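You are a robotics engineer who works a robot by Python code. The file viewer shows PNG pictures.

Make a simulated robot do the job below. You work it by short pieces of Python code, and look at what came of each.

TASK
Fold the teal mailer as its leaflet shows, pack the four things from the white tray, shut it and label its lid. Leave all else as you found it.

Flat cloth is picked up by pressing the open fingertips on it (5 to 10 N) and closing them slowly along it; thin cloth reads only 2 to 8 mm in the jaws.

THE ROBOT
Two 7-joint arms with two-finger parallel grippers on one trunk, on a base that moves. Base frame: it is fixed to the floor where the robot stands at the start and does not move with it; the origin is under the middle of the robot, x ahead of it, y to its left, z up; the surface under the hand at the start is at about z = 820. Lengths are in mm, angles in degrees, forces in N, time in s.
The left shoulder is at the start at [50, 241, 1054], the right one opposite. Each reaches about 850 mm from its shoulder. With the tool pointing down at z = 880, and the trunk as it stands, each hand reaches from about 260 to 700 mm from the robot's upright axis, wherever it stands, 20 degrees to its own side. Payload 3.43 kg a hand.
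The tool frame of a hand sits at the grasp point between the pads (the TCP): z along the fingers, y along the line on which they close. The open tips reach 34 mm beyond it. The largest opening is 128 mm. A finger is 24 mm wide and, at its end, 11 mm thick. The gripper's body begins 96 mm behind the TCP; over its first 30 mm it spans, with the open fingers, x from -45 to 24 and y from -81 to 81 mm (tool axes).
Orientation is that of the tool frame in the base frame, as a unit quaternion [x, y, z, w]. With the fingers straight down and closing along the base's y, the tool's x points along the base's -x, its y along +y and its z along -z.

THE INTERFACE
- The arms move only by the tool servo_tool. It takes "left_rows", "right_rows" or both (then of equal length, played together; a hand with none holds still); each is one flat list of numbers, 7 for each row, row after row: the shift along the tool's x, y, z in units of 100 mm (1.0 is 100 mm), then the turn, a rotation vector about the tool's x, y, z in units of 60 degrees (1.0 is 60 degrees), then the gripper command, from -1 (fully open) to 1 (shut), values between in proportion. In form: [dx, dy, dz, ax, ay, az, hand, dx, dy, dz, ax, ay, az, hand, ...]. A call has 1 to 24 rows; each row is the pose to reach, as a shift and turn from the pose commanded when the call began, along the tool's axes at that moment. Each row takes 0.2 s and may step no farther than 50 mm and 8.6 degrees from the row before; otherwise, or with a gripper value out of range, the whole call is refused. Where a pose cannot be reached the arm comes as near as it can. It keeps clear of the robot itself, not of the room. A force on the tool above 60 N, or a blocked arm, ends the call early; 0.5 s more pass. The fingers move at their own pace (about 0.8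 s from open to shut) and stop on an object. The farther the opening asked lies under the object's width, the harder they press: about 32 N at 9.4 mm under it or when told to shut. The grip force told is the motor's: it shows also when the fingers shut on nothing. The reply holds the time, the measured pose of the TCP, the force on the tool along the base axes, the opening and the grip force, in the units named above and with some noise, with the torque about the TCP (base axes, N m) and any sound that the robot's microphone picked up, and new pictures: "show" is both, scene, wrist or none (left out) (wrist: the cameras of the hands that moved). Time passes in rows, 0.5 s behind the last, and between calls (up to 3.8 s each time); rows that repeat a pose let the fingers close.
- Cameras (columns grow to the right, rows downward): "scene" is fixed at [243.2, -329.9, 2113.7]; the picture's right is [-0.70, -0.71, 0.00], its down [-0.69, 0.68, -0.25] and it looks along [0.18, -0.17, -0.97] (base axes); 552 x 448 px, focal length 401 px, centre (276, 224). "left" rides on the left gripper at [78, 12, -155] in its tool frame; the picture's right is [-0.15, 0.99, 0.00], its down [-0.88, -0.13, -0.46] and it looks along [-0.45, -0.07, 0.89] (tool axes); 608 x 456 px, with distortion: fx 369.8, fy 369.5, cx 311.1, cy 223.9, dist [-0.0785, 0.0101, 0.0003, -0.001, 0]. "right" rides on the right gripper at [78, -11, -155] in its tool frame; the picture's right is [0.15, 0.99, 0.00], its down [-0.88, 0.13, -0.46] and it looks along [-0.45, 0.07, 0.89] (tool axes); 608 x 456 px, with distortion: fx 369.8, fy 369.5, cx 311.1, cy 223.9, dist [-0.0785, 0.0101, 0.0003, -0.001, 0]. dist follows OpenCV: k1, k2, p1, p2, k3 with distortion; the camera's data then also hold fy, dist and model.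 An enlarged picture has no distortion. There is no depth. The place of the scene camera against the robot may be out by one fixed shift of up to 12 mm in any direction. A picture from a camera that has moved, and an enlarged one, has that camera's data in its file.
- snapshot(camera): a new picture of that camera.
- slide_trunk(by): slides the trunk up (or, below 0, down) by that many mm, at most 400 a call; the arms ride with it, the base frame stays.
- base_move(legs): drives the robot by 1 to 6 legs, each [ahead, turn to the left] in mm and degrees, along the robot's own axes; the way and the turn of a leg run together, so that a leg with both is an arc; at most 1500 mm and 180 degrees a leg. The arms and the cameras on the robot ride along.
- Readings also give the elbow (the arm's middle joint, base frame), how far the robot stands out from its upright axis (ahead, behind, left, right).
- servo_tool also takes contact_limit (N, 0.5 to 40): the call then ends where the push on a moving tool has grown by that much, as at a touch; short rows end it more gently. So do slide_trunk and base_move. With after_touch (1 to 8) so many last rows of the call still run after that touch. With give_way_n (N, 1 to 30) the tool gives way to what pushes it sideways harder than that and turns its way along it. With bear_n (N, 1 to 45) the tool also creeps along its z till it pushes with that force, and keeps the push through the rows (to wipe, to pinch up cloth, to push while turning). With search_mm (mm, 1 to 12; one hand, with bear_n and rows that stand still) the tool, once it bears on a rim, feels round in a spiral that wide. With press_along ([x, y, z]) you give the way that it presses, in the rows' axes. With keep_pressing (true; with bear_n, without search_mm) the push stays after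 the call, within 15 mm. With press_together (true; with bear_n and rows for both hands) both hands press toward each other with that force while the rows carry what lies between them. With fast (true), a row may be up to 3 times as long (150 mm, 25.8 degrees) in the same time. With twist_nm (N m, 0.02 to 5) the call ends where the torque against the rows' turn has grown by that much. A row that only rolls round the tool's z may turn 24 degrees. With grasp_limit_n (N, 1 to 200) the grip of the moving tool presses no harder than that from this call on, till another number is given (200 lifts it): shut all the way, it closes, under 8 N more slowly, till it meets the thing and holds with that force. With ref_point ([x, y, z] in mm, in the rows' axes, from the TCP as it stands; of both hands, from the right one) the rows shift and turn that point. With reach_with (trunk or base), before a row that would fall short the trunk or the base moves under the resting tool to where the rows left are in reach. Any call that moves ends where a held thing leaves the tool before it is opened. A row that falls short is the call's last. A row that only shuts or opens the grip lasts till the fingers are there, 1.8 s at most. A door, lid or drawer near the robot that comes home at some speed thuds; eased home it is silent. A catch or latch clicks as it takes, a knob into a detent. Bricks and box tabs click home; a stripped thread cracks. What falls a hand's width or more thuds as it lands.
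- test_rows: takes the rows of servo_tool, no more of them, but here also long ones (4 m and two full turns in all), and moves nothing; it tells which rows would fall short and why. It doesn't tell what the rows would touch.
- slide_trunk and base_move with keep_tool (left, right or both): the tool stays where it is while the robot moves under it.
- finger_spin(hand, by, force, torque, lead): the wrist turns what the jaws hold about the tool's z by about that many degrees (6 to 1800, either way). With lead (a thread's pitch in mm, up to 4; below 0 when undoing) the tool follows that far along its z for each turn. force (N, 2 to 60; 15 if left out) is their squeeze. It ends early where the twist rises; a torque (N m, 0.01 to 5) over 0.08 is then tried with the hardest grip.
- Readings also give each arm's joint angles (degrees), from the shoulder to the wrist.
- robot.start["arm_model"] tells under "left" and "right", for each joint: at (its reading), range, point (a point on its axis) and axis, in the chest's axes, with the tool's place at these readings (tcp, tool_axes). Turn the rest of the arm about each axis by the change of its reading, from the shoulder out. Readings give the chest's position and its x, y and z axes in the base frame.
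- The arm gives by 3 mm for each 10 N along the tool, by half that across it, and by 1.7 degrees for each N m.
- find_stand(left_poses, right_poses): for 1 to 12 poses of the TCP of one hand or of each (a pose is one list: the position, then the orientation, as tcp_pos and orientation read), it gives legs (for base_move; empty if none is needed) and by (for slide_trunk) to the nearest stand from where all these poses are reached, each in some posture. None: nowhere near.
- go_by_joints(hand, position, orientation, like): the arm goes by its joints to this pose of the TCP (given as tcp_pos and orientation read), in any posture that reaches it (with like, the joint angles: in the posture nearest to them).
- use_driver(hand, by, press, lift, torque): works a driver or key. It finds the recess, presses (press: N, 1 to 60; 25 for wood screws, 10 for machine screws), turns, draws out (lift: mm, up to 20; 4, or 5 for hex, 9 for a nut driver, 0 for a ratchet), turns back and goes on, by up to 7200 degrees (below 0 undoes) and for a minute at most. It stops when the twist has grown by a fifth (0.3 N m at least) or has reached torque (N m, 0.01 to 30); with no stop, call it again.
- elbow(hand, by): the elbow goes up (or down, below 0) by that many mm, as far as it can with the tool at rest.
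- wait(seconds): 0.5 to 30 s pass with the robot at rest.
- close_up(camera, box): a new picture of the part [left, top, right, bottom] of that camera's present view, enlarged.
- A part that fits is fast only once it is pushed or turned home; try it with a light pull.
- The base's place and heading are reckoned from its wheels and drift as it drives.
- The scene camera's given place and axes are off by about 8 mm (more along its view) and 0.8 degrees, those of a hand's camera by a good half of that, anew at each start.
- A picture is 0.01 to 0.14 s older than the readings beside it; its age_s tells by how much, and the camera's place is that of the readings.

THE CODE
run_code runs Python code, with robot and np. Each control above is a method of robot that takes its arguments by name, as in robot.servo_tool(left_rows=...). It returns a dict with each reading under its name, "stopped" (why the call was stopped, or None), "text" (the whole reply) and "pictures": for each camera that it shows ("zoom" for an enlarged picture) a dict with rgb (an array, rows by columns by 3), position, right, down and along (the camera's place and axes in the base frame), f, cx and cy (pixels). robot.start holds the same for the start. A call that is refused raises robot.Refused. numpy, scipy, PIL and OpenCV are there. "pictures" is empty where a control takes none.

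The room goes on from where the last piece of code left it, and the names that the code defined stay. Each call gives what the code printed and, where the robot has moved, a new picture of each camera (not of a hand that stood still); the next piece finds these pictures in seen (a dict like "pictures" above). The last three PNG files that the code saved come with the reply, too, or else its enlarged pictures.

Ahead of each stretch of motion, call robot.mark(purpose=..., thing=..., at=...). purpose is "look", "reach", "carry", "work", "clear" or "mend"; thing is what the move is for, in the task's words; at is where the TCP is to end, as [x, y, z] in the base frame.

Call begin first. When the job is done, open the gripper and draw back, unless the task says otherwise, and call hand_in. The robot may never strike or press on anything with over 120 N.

Request:
begin()

```text
The code runs in /workdir/runs/start0.
clock: 0.0
left_tcp_pos: [427.5, 104.6, 963.3]
left_orientation: [0.0, 1.0, 0.0, 0.0]
left_contact_force: [-0.3, -0.5, 0.6]
left_torque: [0.0, 0.0, -0.01]
left_gripper_width: 128.2
left_finger_force: 0.1
left_joint angles: [98.6, 28.3, -74.0, 98.9, -79.0, 108.4, -106.5]
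left_elbow: [328.0, 371.1, 1104.3]
right_tcp_pos: [299.1, -221.2, 1054.2]
right_orientation: [0.0, 1.0, 0.001, 0.0]
right_contact_force: [0.6, -0.4, -0.6]
right_torque: [-0.01, 0.0, 0.01]
right_gripper_width: 127.9
right_finger_force: 0.0
right_joint angles: [-10.6, 134.8, 46.4, 119.0, -37.9, 89.6, -127.8]
right_elbow: [104.4, -454.5, 1275.3]
trunk travel left (down, up): [-225.0, 176.0]
robot x, y, heading: [-3.1, 2.0, -0.2]
stands out: [473.0, 280.0, 436.0, 523.0]
chest position: [0.0, 0.8, 1053.9]
chest axes: [[1.0, 0.0, 0.0], [0.0, 1.0, 0.0], [0.0, 0.0, 1.0]]
at 0 s; pictures: scene, right, left
```

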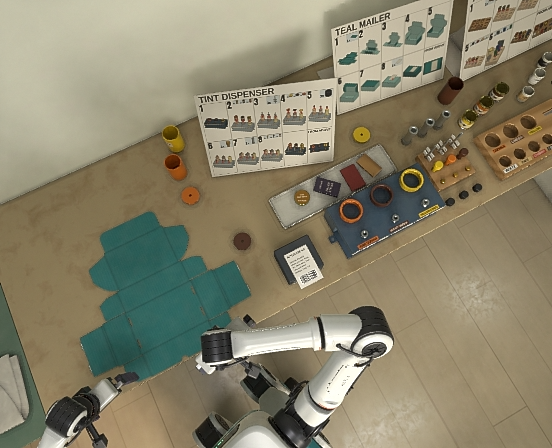

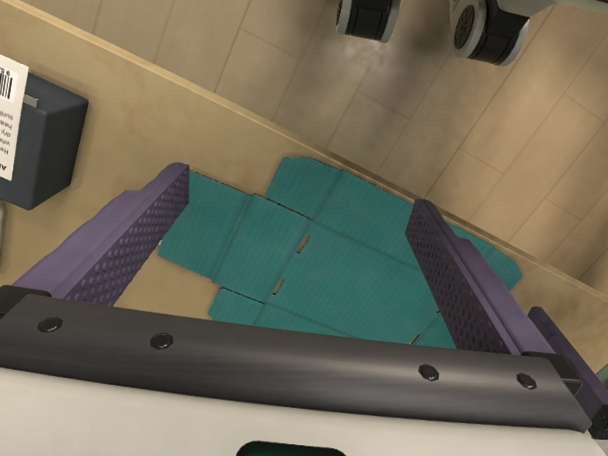

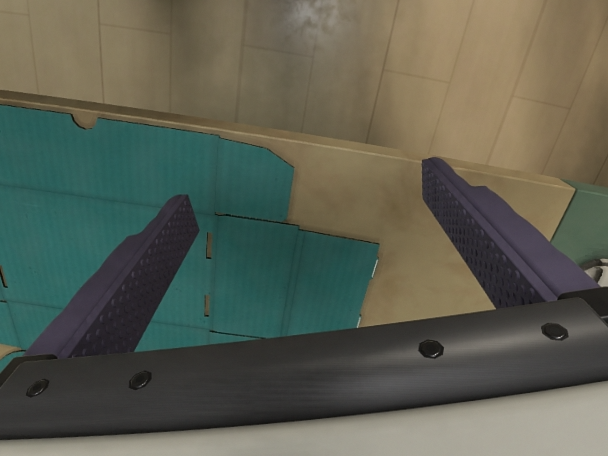

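```python
print(robot.start.keys())
print(robot.start['arm_model'])
for k,v in robot.start['pictures'].items():
    print(k,{a:b for a,b in v.items() if a!='rgb'})
from PIL import Image
def save(p,name,scale=1):
    im=Image.fromarray(np.asarray(p['rgb']).astype(np.uint8))
    if scale!=1: im=im.resize((int(im.width*scale),int(im.height*scale)),Image.LANCZOS)
    im.save(name)
r=robot.close_up(camera='scene',box=[325,0,460,115])
print(r['text'])
save(r['pictures']['zoom'],'leaf.png',2)
r=robot.close_up(camera='scene',box=[255,130,415,300])
save(r['pictures']['zoom'],'tray.png',2)
r=robot.close_up(camera='scene',box=[65,195,275,400])
save(r['pictures']['zoom'],'box.png',2)
```

```text
dict_keys(['stopped', 'text', 'clock', 'left_tcp_pos', 'left_orientation', 'left_contact_force', 'left_torque', 'left_gripper_width', 'left_finger_force', 'left_joint angles', 'left_elbow', 'right_tcp_pos', 'right_orientation', 'right_contact_force', 'right_torque', 'right_gripper_width', 'right_finger_force', 'right_joint angles', 'right_elbow', 'trunk travel left (down, up)', 'robot x, y, heading', 'stands out', 'chest position', 'chest axes', 'pictures', 'arm_model'])
{'left': {'at': [98.57, 28.25, -74.02, 98.87, -78.96, 108.38, -106.5], 'range': [[-66.0, 170.0], [-23.0, 147.0], [-147.0, 147.0], [2.0, 144.0], [-164.0, 164.0], [-115.0, 115.0], [-172.0, 172.0]], 'point': [[50.0, 176.7, 0.0], [50.0, 241.1, 0.0], [131.0, 285.2, 12.2], [328.2, 371.0, 47.5], [372.6, 290.4, 81.5], [427.6, 104.8, 145.9], [427.6, 104.8, 90.9]], 'axis': [[0.0, -1.0, 0.0], [-0.1491, 0.0, 0.9888], [-0.871, -0.4734, -0.1313], [0.2722, -0.2425, -0.9312], [-0.2698, 0.9097, -0.3157], [0.9587, 0.2845, 0.0005], [-0.0006, 0.0002, 1.0]], 'slides': [False, False, False, False, False, False, False], 'tcp': [427.7, 104.7, -90.1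], 'tool_axes': [[-1.0, -0.0006, -0.0006], [-0.0006, 1.0, -0.0002], [0.0006, -0.0002, -1.0]]}, 'right': {'at': [-10.61, 134.76, 46.38, 118.99, -37.92, 89.64, -127.79], 'range': [[-66.0, 170.0], [-23.0, 147.0], [-147.0, 147.0], [2.0, 144.0], [-164.0, 164.0], [-115.0, 115.0], [-172.0, 172.0]], 'point': [[50.0, -176.8, 0.0], [50.0, -241.2, 0.0], [62.1, -307.2, 64.4], [105.7, -451.1, 222.1], [174.3, -382.7, 237.4], [299.3, -221.6, 236.5], [299.4, -221.5, 181.5]], 'axis': [[0.0, -1.0, 0.0], [-0.9829, 0.0, 0.1842], [0.1297, -0.7101, 0.6921], [-0.6213, 0.4857, 0.6148], [0.6131, 0.79, -0.0046], [-0.79, 0.6131, 0.0003], [0.0007, 0.0015, -1.0]], 'slides': [False, False, False, False, False, False, False], 'tcp': [299.5, -221.2, 0.5], 'tool_axes': [[-1.0, 0.0003, -0.0007], [0.0003, 1.0, 0.0015], [0.0007, 0.0015, -1.0]]}}
scene {'position': array([ 243.2, -329.9, 2113.7]), 'right': array([-0.7043, -0.7099,  0.    ]), 'down': array([-0.6878,  0.6825, -0.2472]), 'along': array([ 0.1755, -0.1741, -0.969 ]), 'f': 400.7, 'cx': 276.0, 'cy': 224.0, 'age_s': 0.064}
right {'position': array([ 222.9, -233.1, 1210.2]), 'right': array([-0.1444,  0.9895,  0.0015]), 'down': array([0.8807, 0.1278, 0.4561]), 'along': array([ 0.4511,  0.0671, -0.8899]), 'f': 369.8, 'cx': 311.1, 'cy': 223.9, 'fy': 369.5, 'dist': array([-0.0785,  0.0101,  0.0003, -0.001 ,  0.    ]), 'model': 'radial', 'age_s': 0.046}
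left {'position': array([ 350.5,  118.1, 1120.4]), 'right': array([ 1.465e-01,  9.892e-01, -7.000e-04]), 'down': array([ 0.8807, -0.13  ,  0.4554]), 'along': array([ 0.4504, -0.0673, -0.8903]), 'f': 369.8, 'cx': 311.1, 'cy': 223.9, 'fy': 369.5, 'dist': array([-0.0785,  0.0101,  0.0003, -0.001 ,  0.    ]), 'model': 'radial', 'age_s': 0.034}
3.90 times; it has an f, cx and cy of its own
at 0 s; pictures: leaf.png, tray.png, box.png
```

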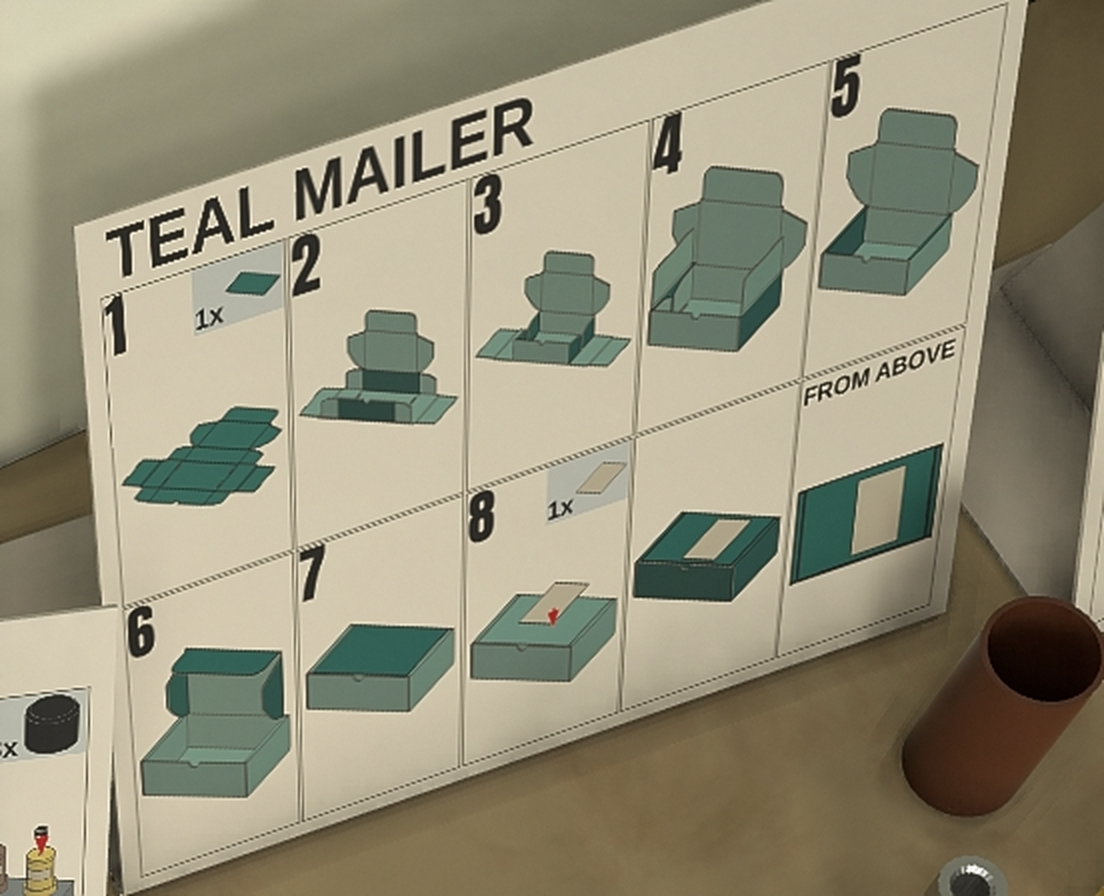

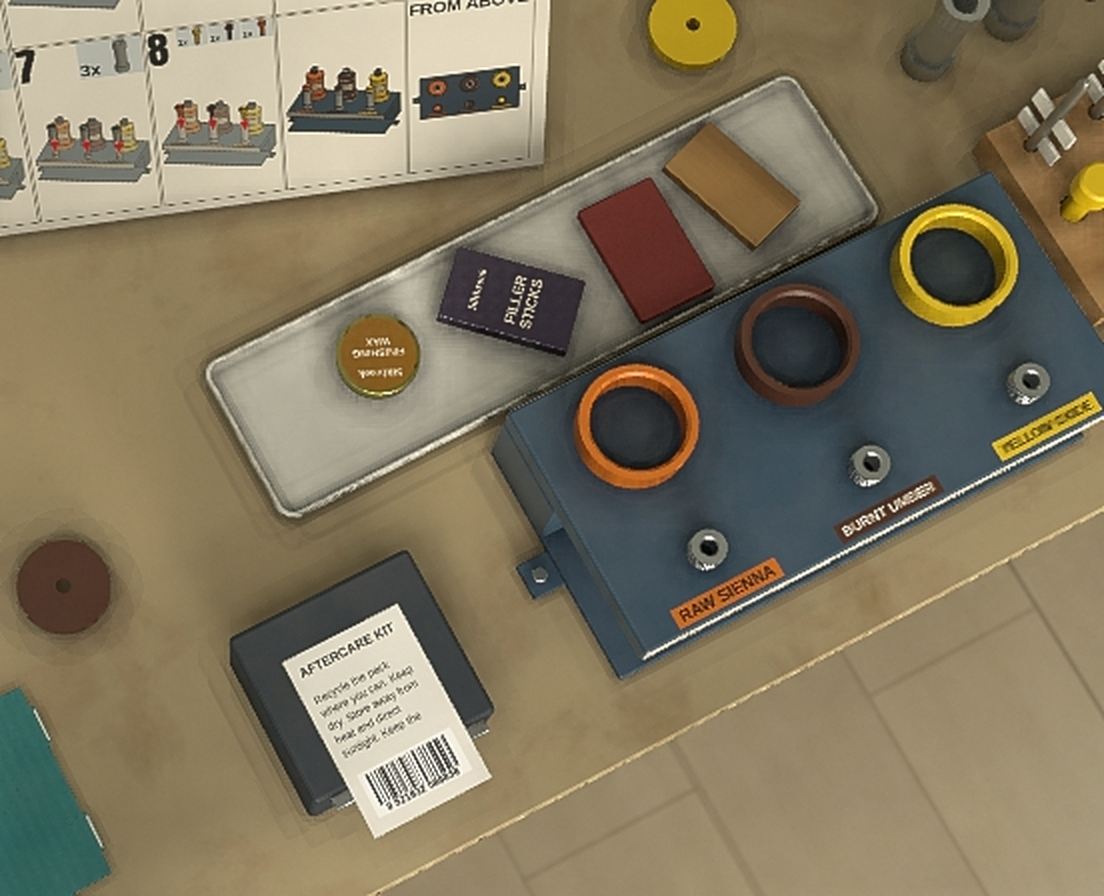

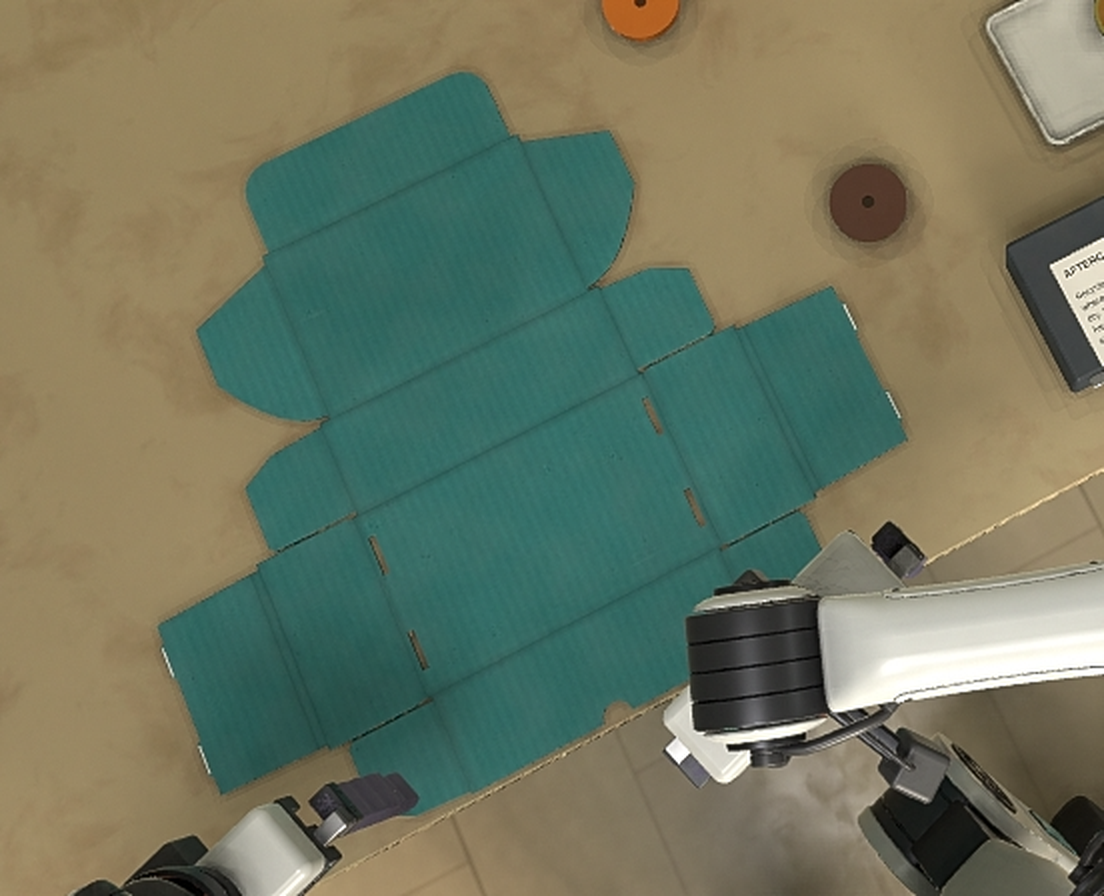

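```python
for i,b in enumerate([[335,25,395,75],[380,8,450,65],[335,55,450,110]]):
    r=robot.close_up(camera='scene',box=b)
    print(r['text'])
    save(r['pictures']['zoom'],f'leaf{i}.png',2.5)
```

```text
8.96 times; it has an f, cx and cy of its own
7.86 times; it has an f, cx and cy of its own
4.80 times; it has an f, cx and cy of its own
at 0 s; pictures: leaf0.png, leaf1.png, leaf2.png
```

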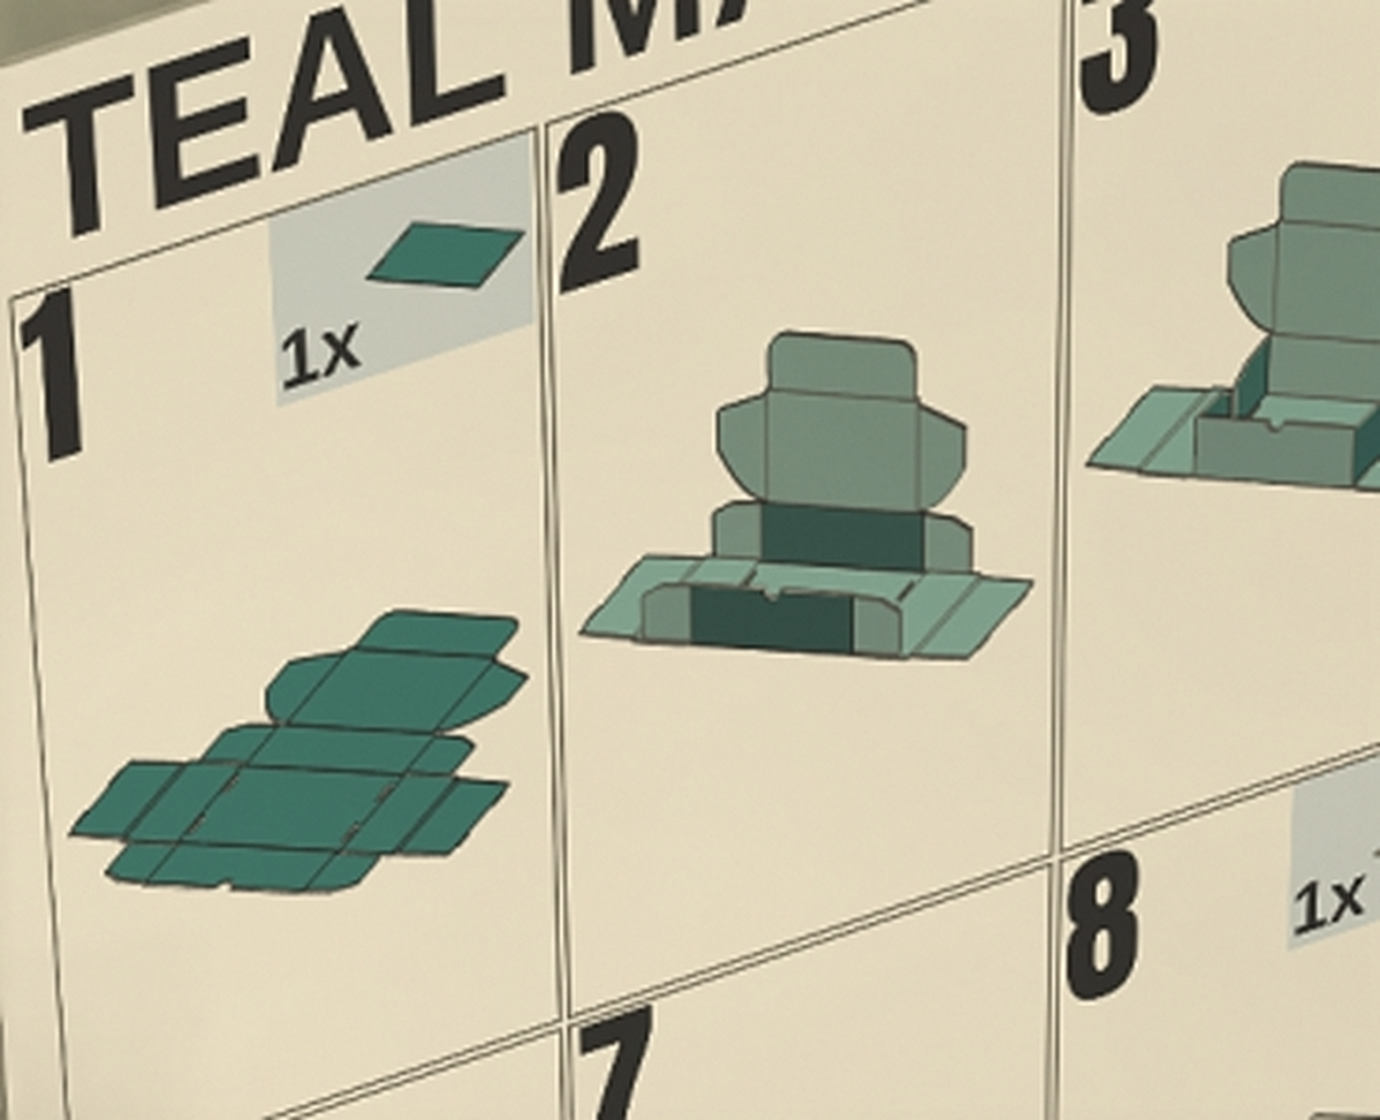

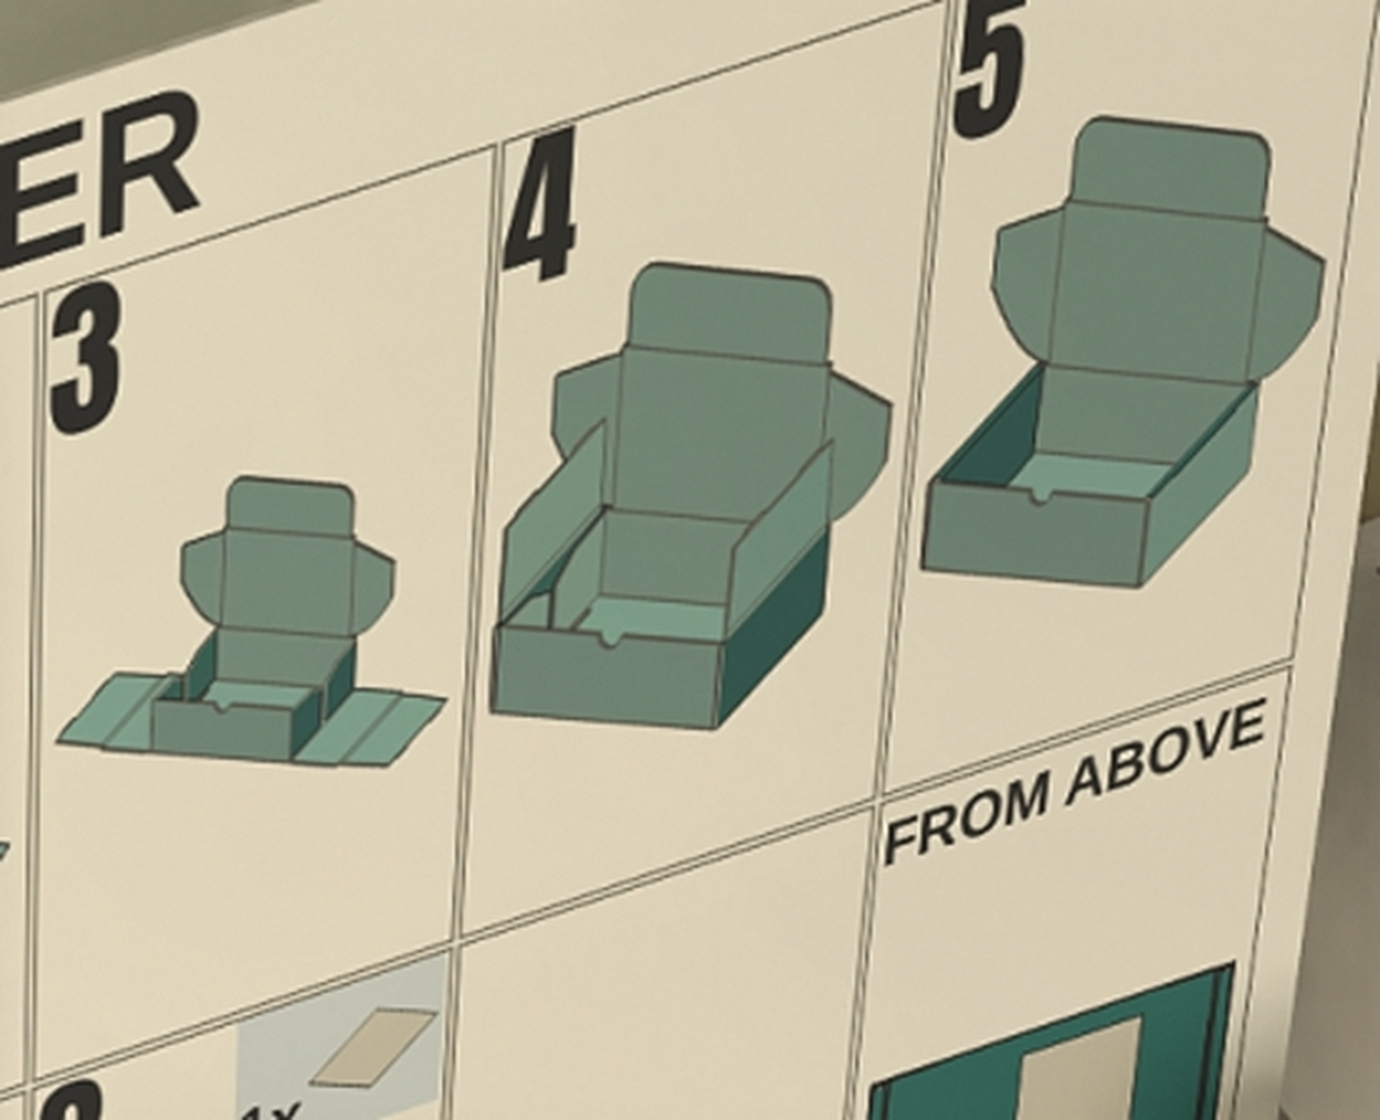

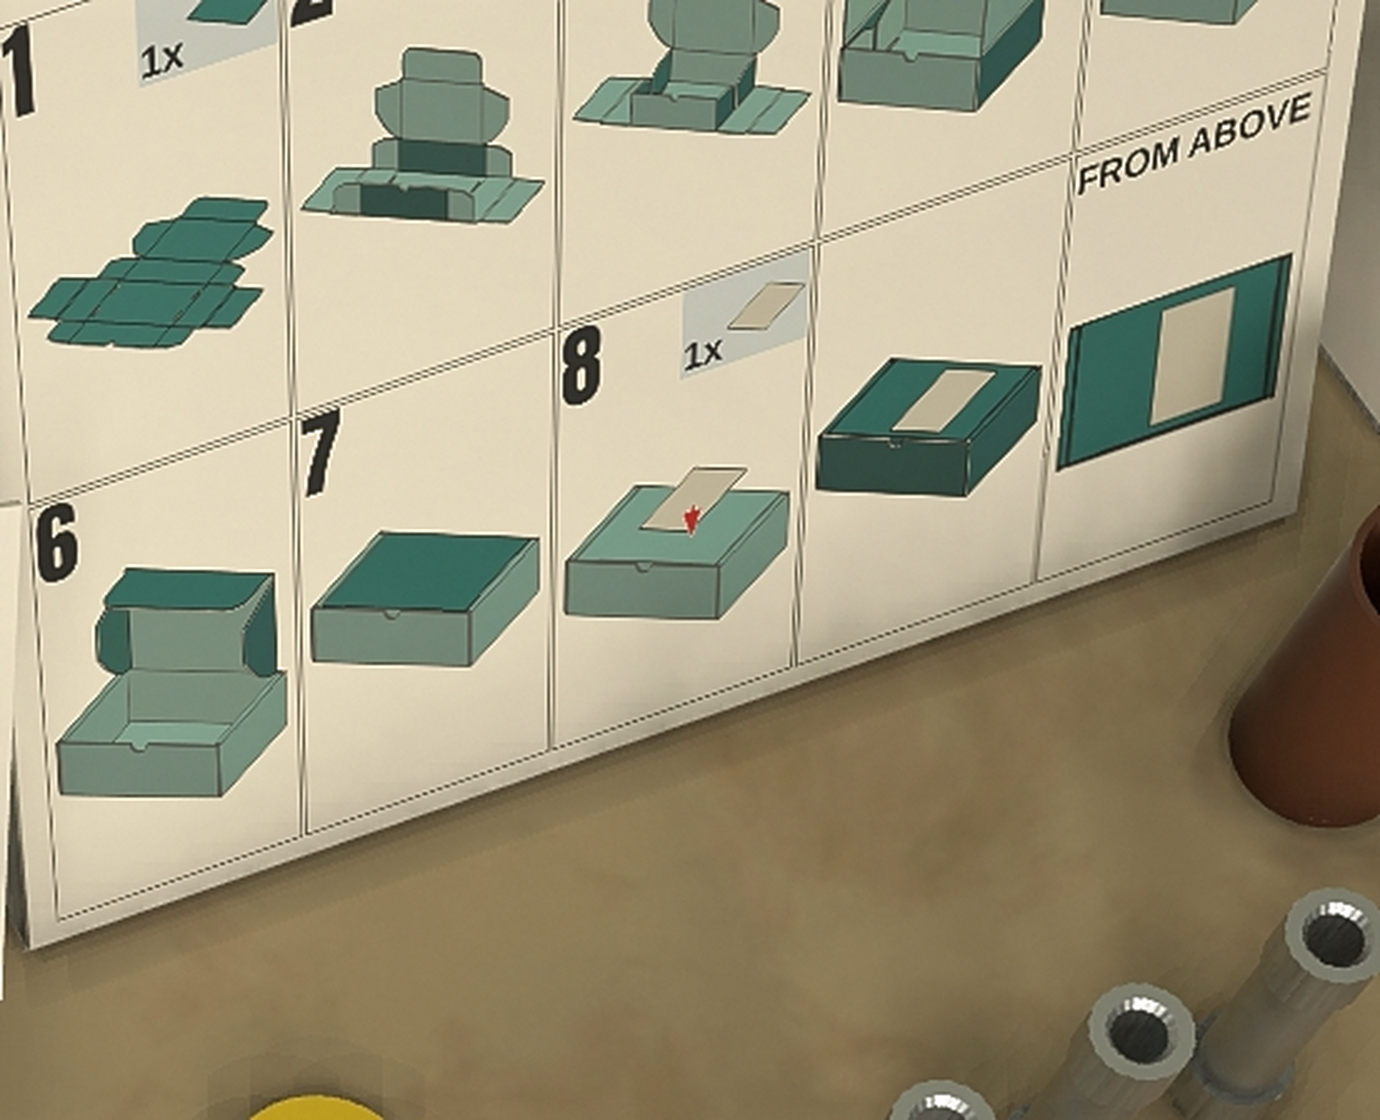

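```python
import cv2
from scipy.spatial.transform import Rotation as Rot
from PIL import ImageDraw
def proj(p,P):
    P=np.asarray(P,float); d=P-p['position']
    x=d@p['right'];y=d@p['down'];z=d@p['along']
    x=x/z;y=y/z
    if p.get('dist') is not None:
        k1,k2,p1,p2,k3=p['dist']; r2=x*x+y*y
        f=1+k1*r2+k2*r2*r2+k3*r2**3
        x,y=x*f+2*p1*x*y+p2*(r2+2*x*x), y*f+p1*(r2+2*y*y)+2*p2*x*y
    return np.stack([p['cx']+p['f']*x,p['cy']+p.get('fy',p['f'])*y],-1)
def ray(p,u,v):
    x=(u-p['cx'])/p['f'];y=(v-p['cy'])/p.get('fy',p['f'])
    if p.get('dist') is not None:
        q=cv2.undistortPoints(np.array([[[x,y]]],float),np.eye(3),np.array(p['dist'],float))[0,0]; x,y=q
    d=p['along']+x*p['right']+y*p['down']; return d/np.linalg.norm(d)
def hit(p,u,v,z):
    d=ray(p,u,v); return p['position']+d*(z-p['position'][2])/d[2]
def tri(obs):
    A=np.zeros((3,3));b=np.zeros(3)
    for p,u,v in obs:
        d=ray(p,u,v);M=np.eye(3)-np.outer(d,d);A+=M;b+=M@p['position']
    X=np.linalg.solve(A,b)
    return X,[round(float(np.linalg.norm(np.cross(X-p['position'],ray(p,u,v)))),1) for p,u,v in obs]
def ortho(p,O,ang,ur,vr,z,s=2,grid=50,name=None):
    # top view: u to the right, v upward; ang = heading of v
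    a=np.radians(ang); V=np.array([np.cos(a),np.sin(a),0]);U=np.array([np.sin(a),-np.cos(a),0])
    us=np.arange(ur[0],ur[1],1/s); vs=np.arange(vr[1],vr[0],-1/s)
    uu,vv=np.meshgrid(us,vs)
    P=np.array([O[0],O[1],z])+uu[...,None]*U+vv[...,None]*V
    q=proj(p,P).astype(np.float32)
    im=cv2.remap(np.asarray(p['rgb']).astype(np.uint8),q[...,0]-0.5,q[...,1]-0.5,cv2.INTER_CUBIC)
    im=Image.fromarray(im)
    if grid:
        d=ImageDraw.Draw(im,'RGBA')
        for u in range(int(np.ceil(ur[0]/grid))*grid,int(ur[1]),grid):
            d.line([((u-ur[0])*s,0),((u-ur[0])*s,im.height)],fill=(255,255,0,70)); d.text(((u-ur[0])*s+2,2),str(u),fill=(255,0,0))
        for v in range(int(np.ceil(vr[0]/grid))*grid,int(vr[1]),grid):
            d.line([(0,(vr[1]-v)*s),(im.width,(vr[1]-v)*s)],fill=(255,255,0,70)); d.text((2,(vr[1]-v)*s+2),str(v),fill=(255,0,0))
    if name: im.save(name)
    return im
r=robot.close_up(camera='scene',box=[65,195,275,400]); pz=r['pictures']['zoom']
print({a:b for a,b in pz.items() if a!='rgb'},pz['rgb'].shape)
pts={'bl':(355,516),'br':(641,372),'fl':(431,700),'fr':(722,548),'lidbl':(328,418),'lidbr':(598,287),'lidfl':(266,257),'lidfr':(518,136),'Lb':(158,626),'Lf':(221,794),'Rb':(833,287),'Rf':(907,438)}
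for k,(u,v) in pts.items(): print(k,hit(pz,u/2,v/2,822).round(1))
S0=robot.start['pictures']
ortho(S0['scene'],[0,0],0,[-500,1300],[-400,1200],820,s=0.7,grid=100,name='o.png')
```

```text
{'position': array([ 243.2, -329.9, 2113.7]), 'right': array([-0.7043, -0.7099,  0.    ]), 'down': array([-0.6878,  0.6825, -0.2472]), 'along': array([ 0.1755, -0.1741, -0.969 ]), 'f': 875.7, 'cx': 507.6, 'cy': 63.4, 'age_s': 0.064} (448, 552, 3)
bl [606.7 -20.6 822. ]
br [ 538.8 -235.8  822. ]
fl [471.2  22.  822. ]
fr [ 404.  -193.1  822. ]
lidbl [674.8 -51.2 822. ]
lidbr [ 608.4 -255.1  822. ]
lidfl [800. -94. 822.]
lidfr [ 738.2 -288.6  822. ]
Lb [646.  127.3 822. ]
Lf [526.1 165.6 822. ]
Rb [ 485.3 -379.2  822. ]
Rf [ 366.6 -341.3  822. ]
at 0 s; pictures: o.png
```

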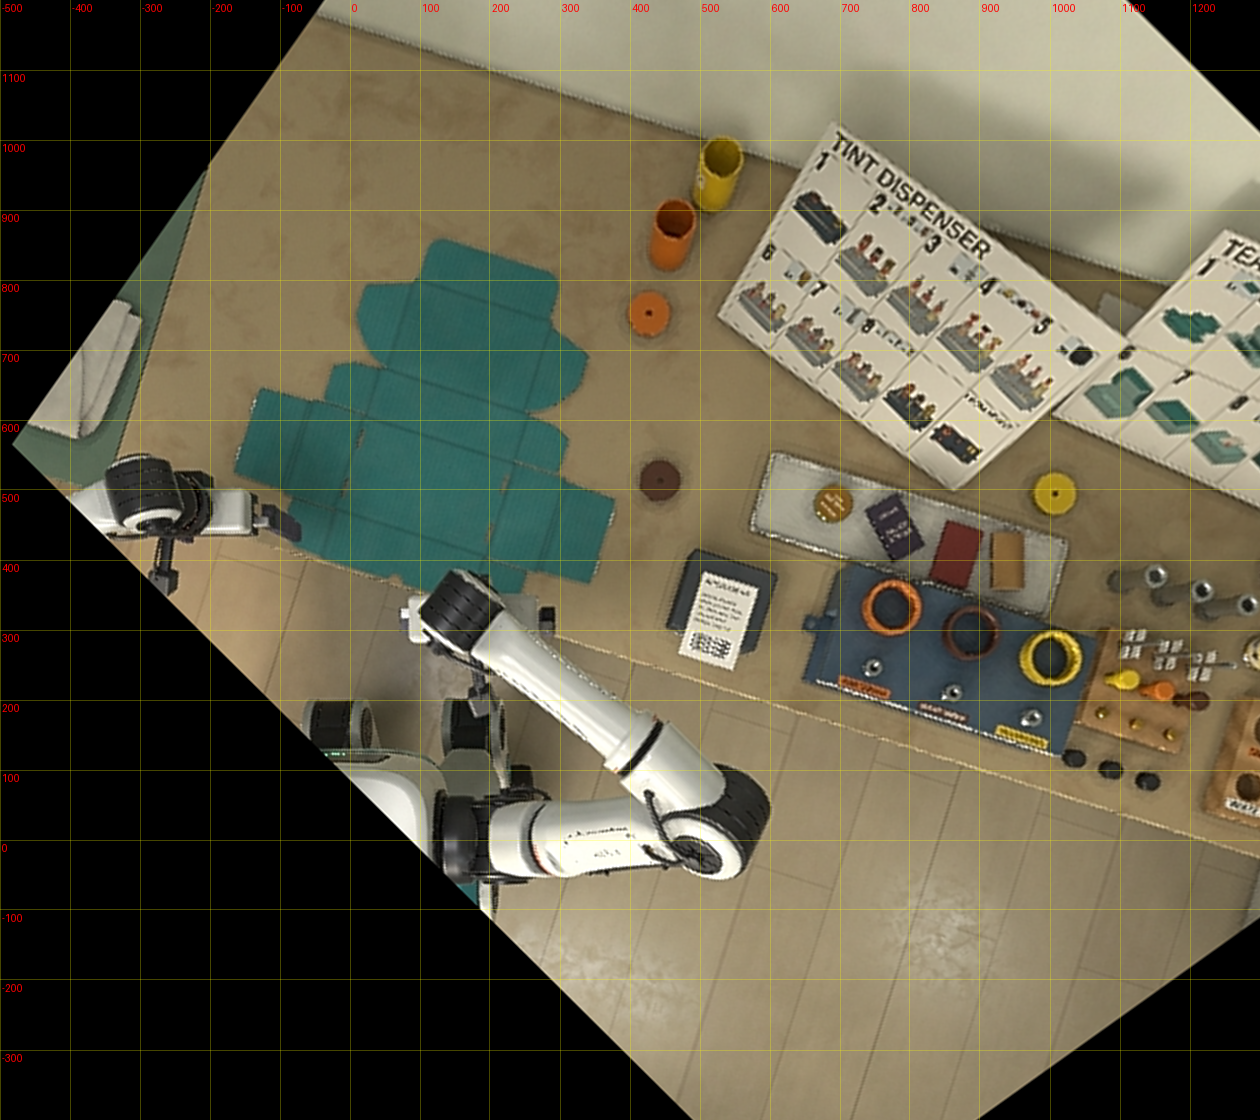

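```python
def mosaic(cam,O,ang,ur,vr,z,s=2,grid=50,name=None,tile=90):
    a=np.radians(ang); V=np.array([np.cos(a),np.sin(a),0]);U=np.array([np.sin(a),-np.cos(a),0])
    us=np.arange(ur[0],ur[1],1/s); vs=np.arange(vr[1],vr[0],-1/s)
    uu,vv=np.meshgrid(us,vs)
    P=np.array([O[0],O[1],z])+uu[...,None]*U+vv[...,None]*V
    p0=robot.snapshot(camera=cam)['pictures'][cam]
    H,W=p0['rgb'].shape[:2]
    q=proj(p0,P)
    x0,x1=max(0,q[...,0].min()),min(W,q[...,0].max());y0,y1=max(0,q[...,1].min()),min(H,q[...,1].max())
    out=np.zeros(P.shape[:2]+(3,),np.uint8)
    th=tile*H/W
    for x in np.arange(x0,x1,tile-6):
        for y in np.arange(y0,y1,th-6):
            xa=min(x,W-tile);ya=min(y,H-th)
            m=(q[...,0]>=xa)&(q[...,0]<xa+tile)&(q[...,1]>=ya)&(q[...,1]<ya+th)
            if not m.any(): continue
            pz=robot.close_up(camera=cam,box=[float(xa),float(ya),float(xa+tile),float(ya+th)])['pictures']['zoom']
            qq=proj(pz,P).astype(np.float32)
            h,w=pz['rgb'].shape[:2]
            m=(qq[...,0]>1)&(qq[...,0]<w-1)&(qq[...,1]>1)&(qq[...,1]<h-1)
            im=cv2.remap(np.asarray(pz['rgb']).astype(np.uint8),qq[...,0]-0.5,qq[...,1]-0.5,cv2.INTER_CUBIC)
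            out[m]=im[m]
    im=Image.fromarray(out)
    if grid:
        d=ImageDraw.Draw(im,'RGBA')
        for u in range(int(np.ceil(ur[0]/grid))*grid,int(ur[1]),grid):
            d.line([((u-ur[0])*s,0),((u-ur[0])*s,im.height)],fill=(255,255,0,50)); d.text(((u-ur[0])*s+2,2),str(u),fill=(255,0,0))
        for v in range(int(np.ceil(vr[0]/grid))*grid,int(vr[1]),grid):
            d.line([(0,(vr[1]-v)*s),(im.width,(vr[1]-v)*s)],fill=(255,255,0,50)); d.text((2,(vr[1]-v)*s+2),str(v),fill=(255,0,0))
    if name: im.save(name)
    return im
O=[505,-107];ANG=-17.5
mosaic('scene',O,ANG,[-300,300],[-180,380],822,s=2.5,name='m0.png')
mosaic('left',O,ANG,[-300,100],[-200,100],822,s=3,name='m1.png',tile=250)
mosaic('right',O,ANG,[-200,450],[-200,150],822,s=2,name='m2.png',tile=200)
```

```text
at 0 s; pictures: m0.png, m1.png, m2.png
```

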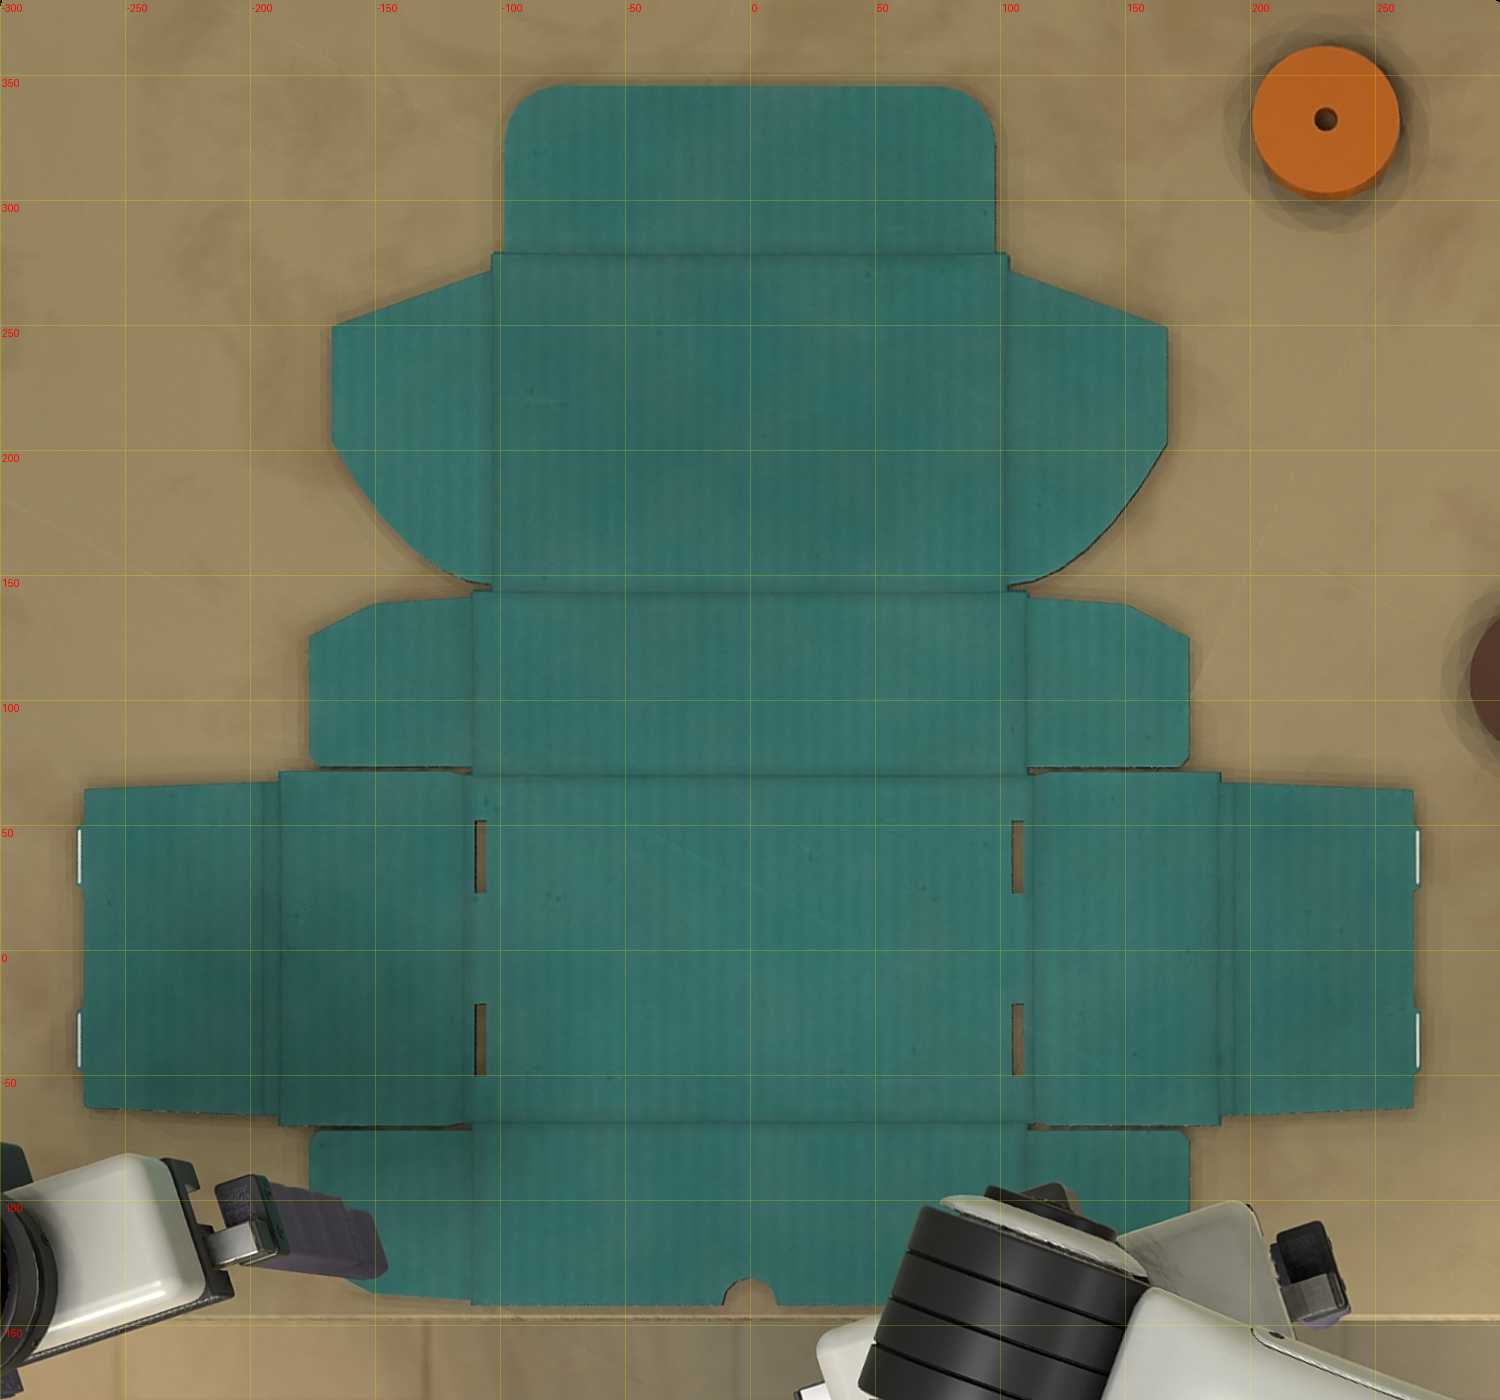

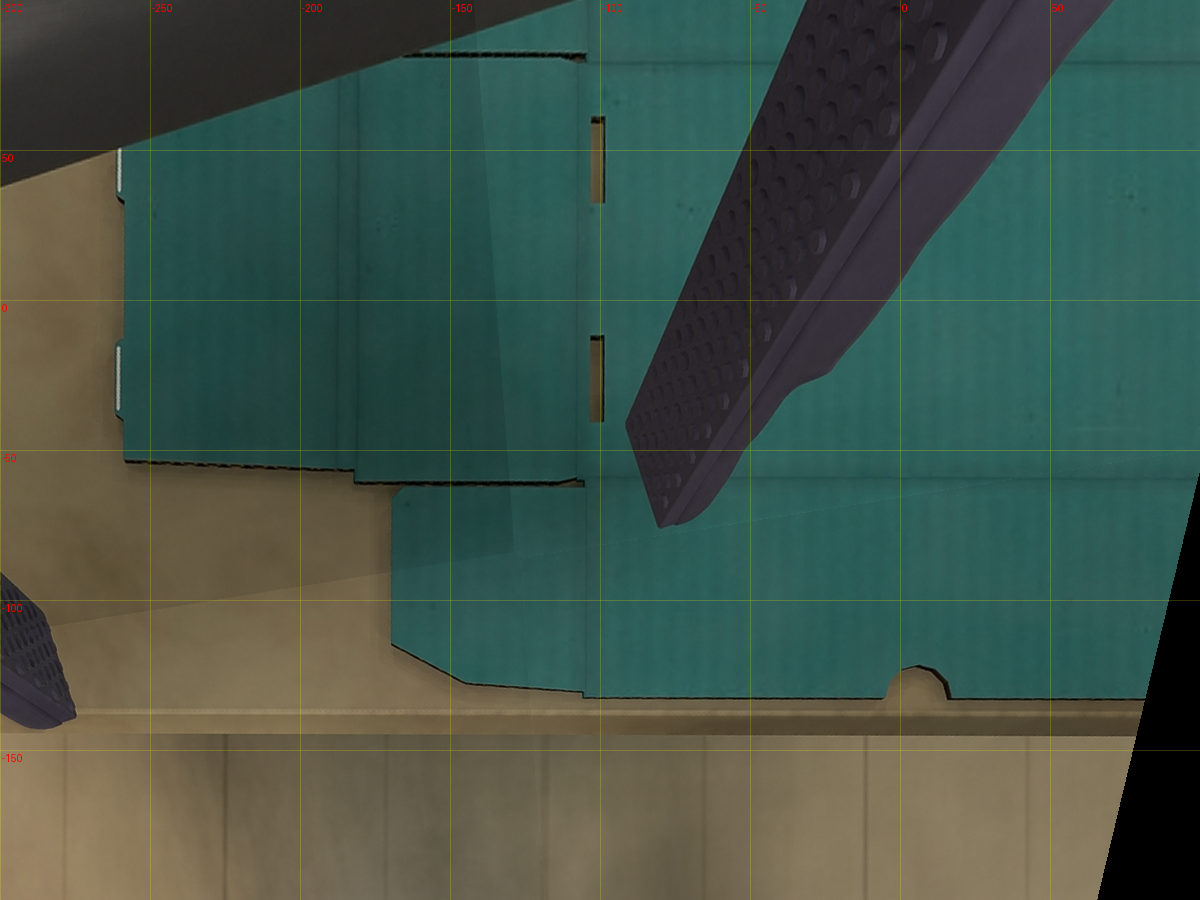

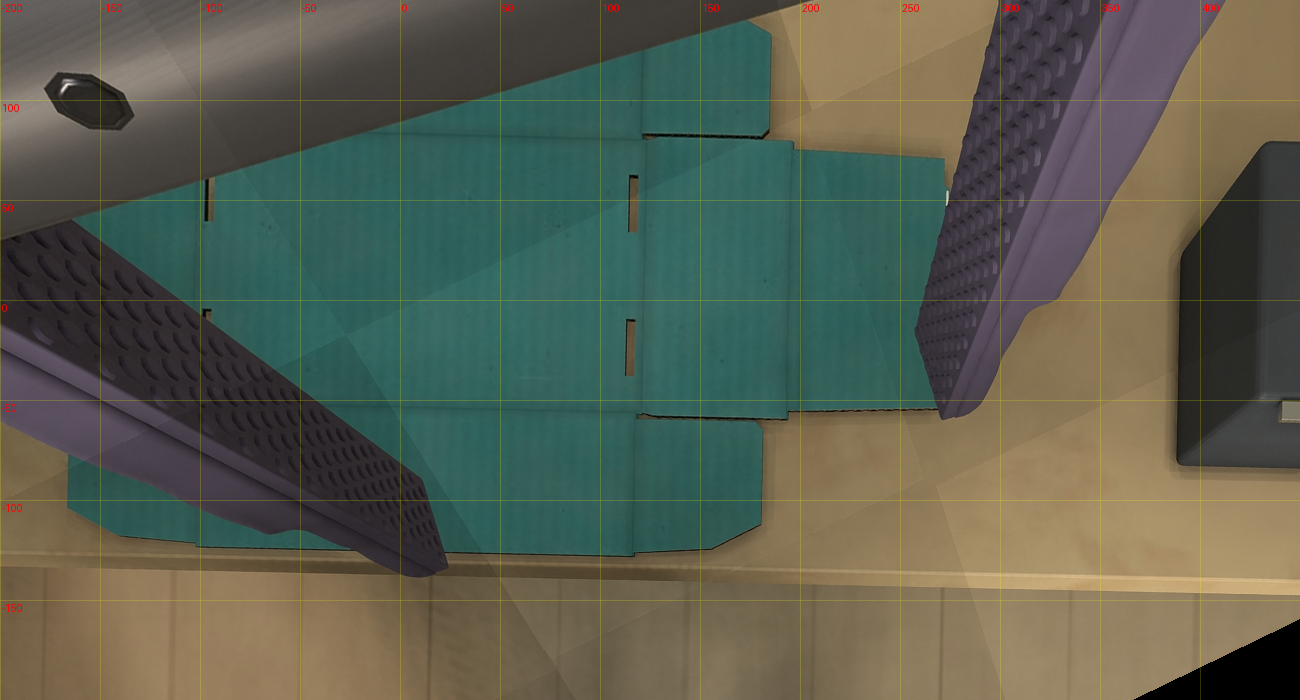

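```python
def zoom(cam,box,name=None,scale=2):
    p=robot.close_up(camera=cam,box=[float(b) for b in box])['pictures']['zoom']
    if name: save(p,name,scale)
    return p
def cat(ps,name,scale=1,cols=2):
    ims=[np.asarray(p['rgb'] if isinstance(p,dict) else p).astype(np.uint8) for p in ps]
    h=max(i.shape[0] for i in ims);w=max(i.shape[1] for i in ims)
    rows=(len(ims)+cols-1)//cols
    out=np.zeros((h*rows,w*cols,3),np.uint8)
    for k,i in enumerate(ims): out[(k//cols)*h:(k//cols)*h+i.shape[0],(k%cols)*w:(k%cols)*w+i.shape[1]]=i
    save({'rgb':out},name,scale)
a=zoom('left',[110,180,230,270]);b=zoom('left',[400,145,520,235]);c=zoom('scene',[100,360,150,400]);d=zoom('right',[508,295,608,370])
cat([a,b,c,d],'f.png',1.3)
e=zoom('left',[280,200,400,290]);f=zoom('left',[50,90,130,150]);g=zoom('left',[190,190,270,250]);h=zoom('right',[0,40,200,230])
cat([e,f,g,h],'g.png',1.3)
```

```text
at 0 s; pictures: f.png, g.png
```

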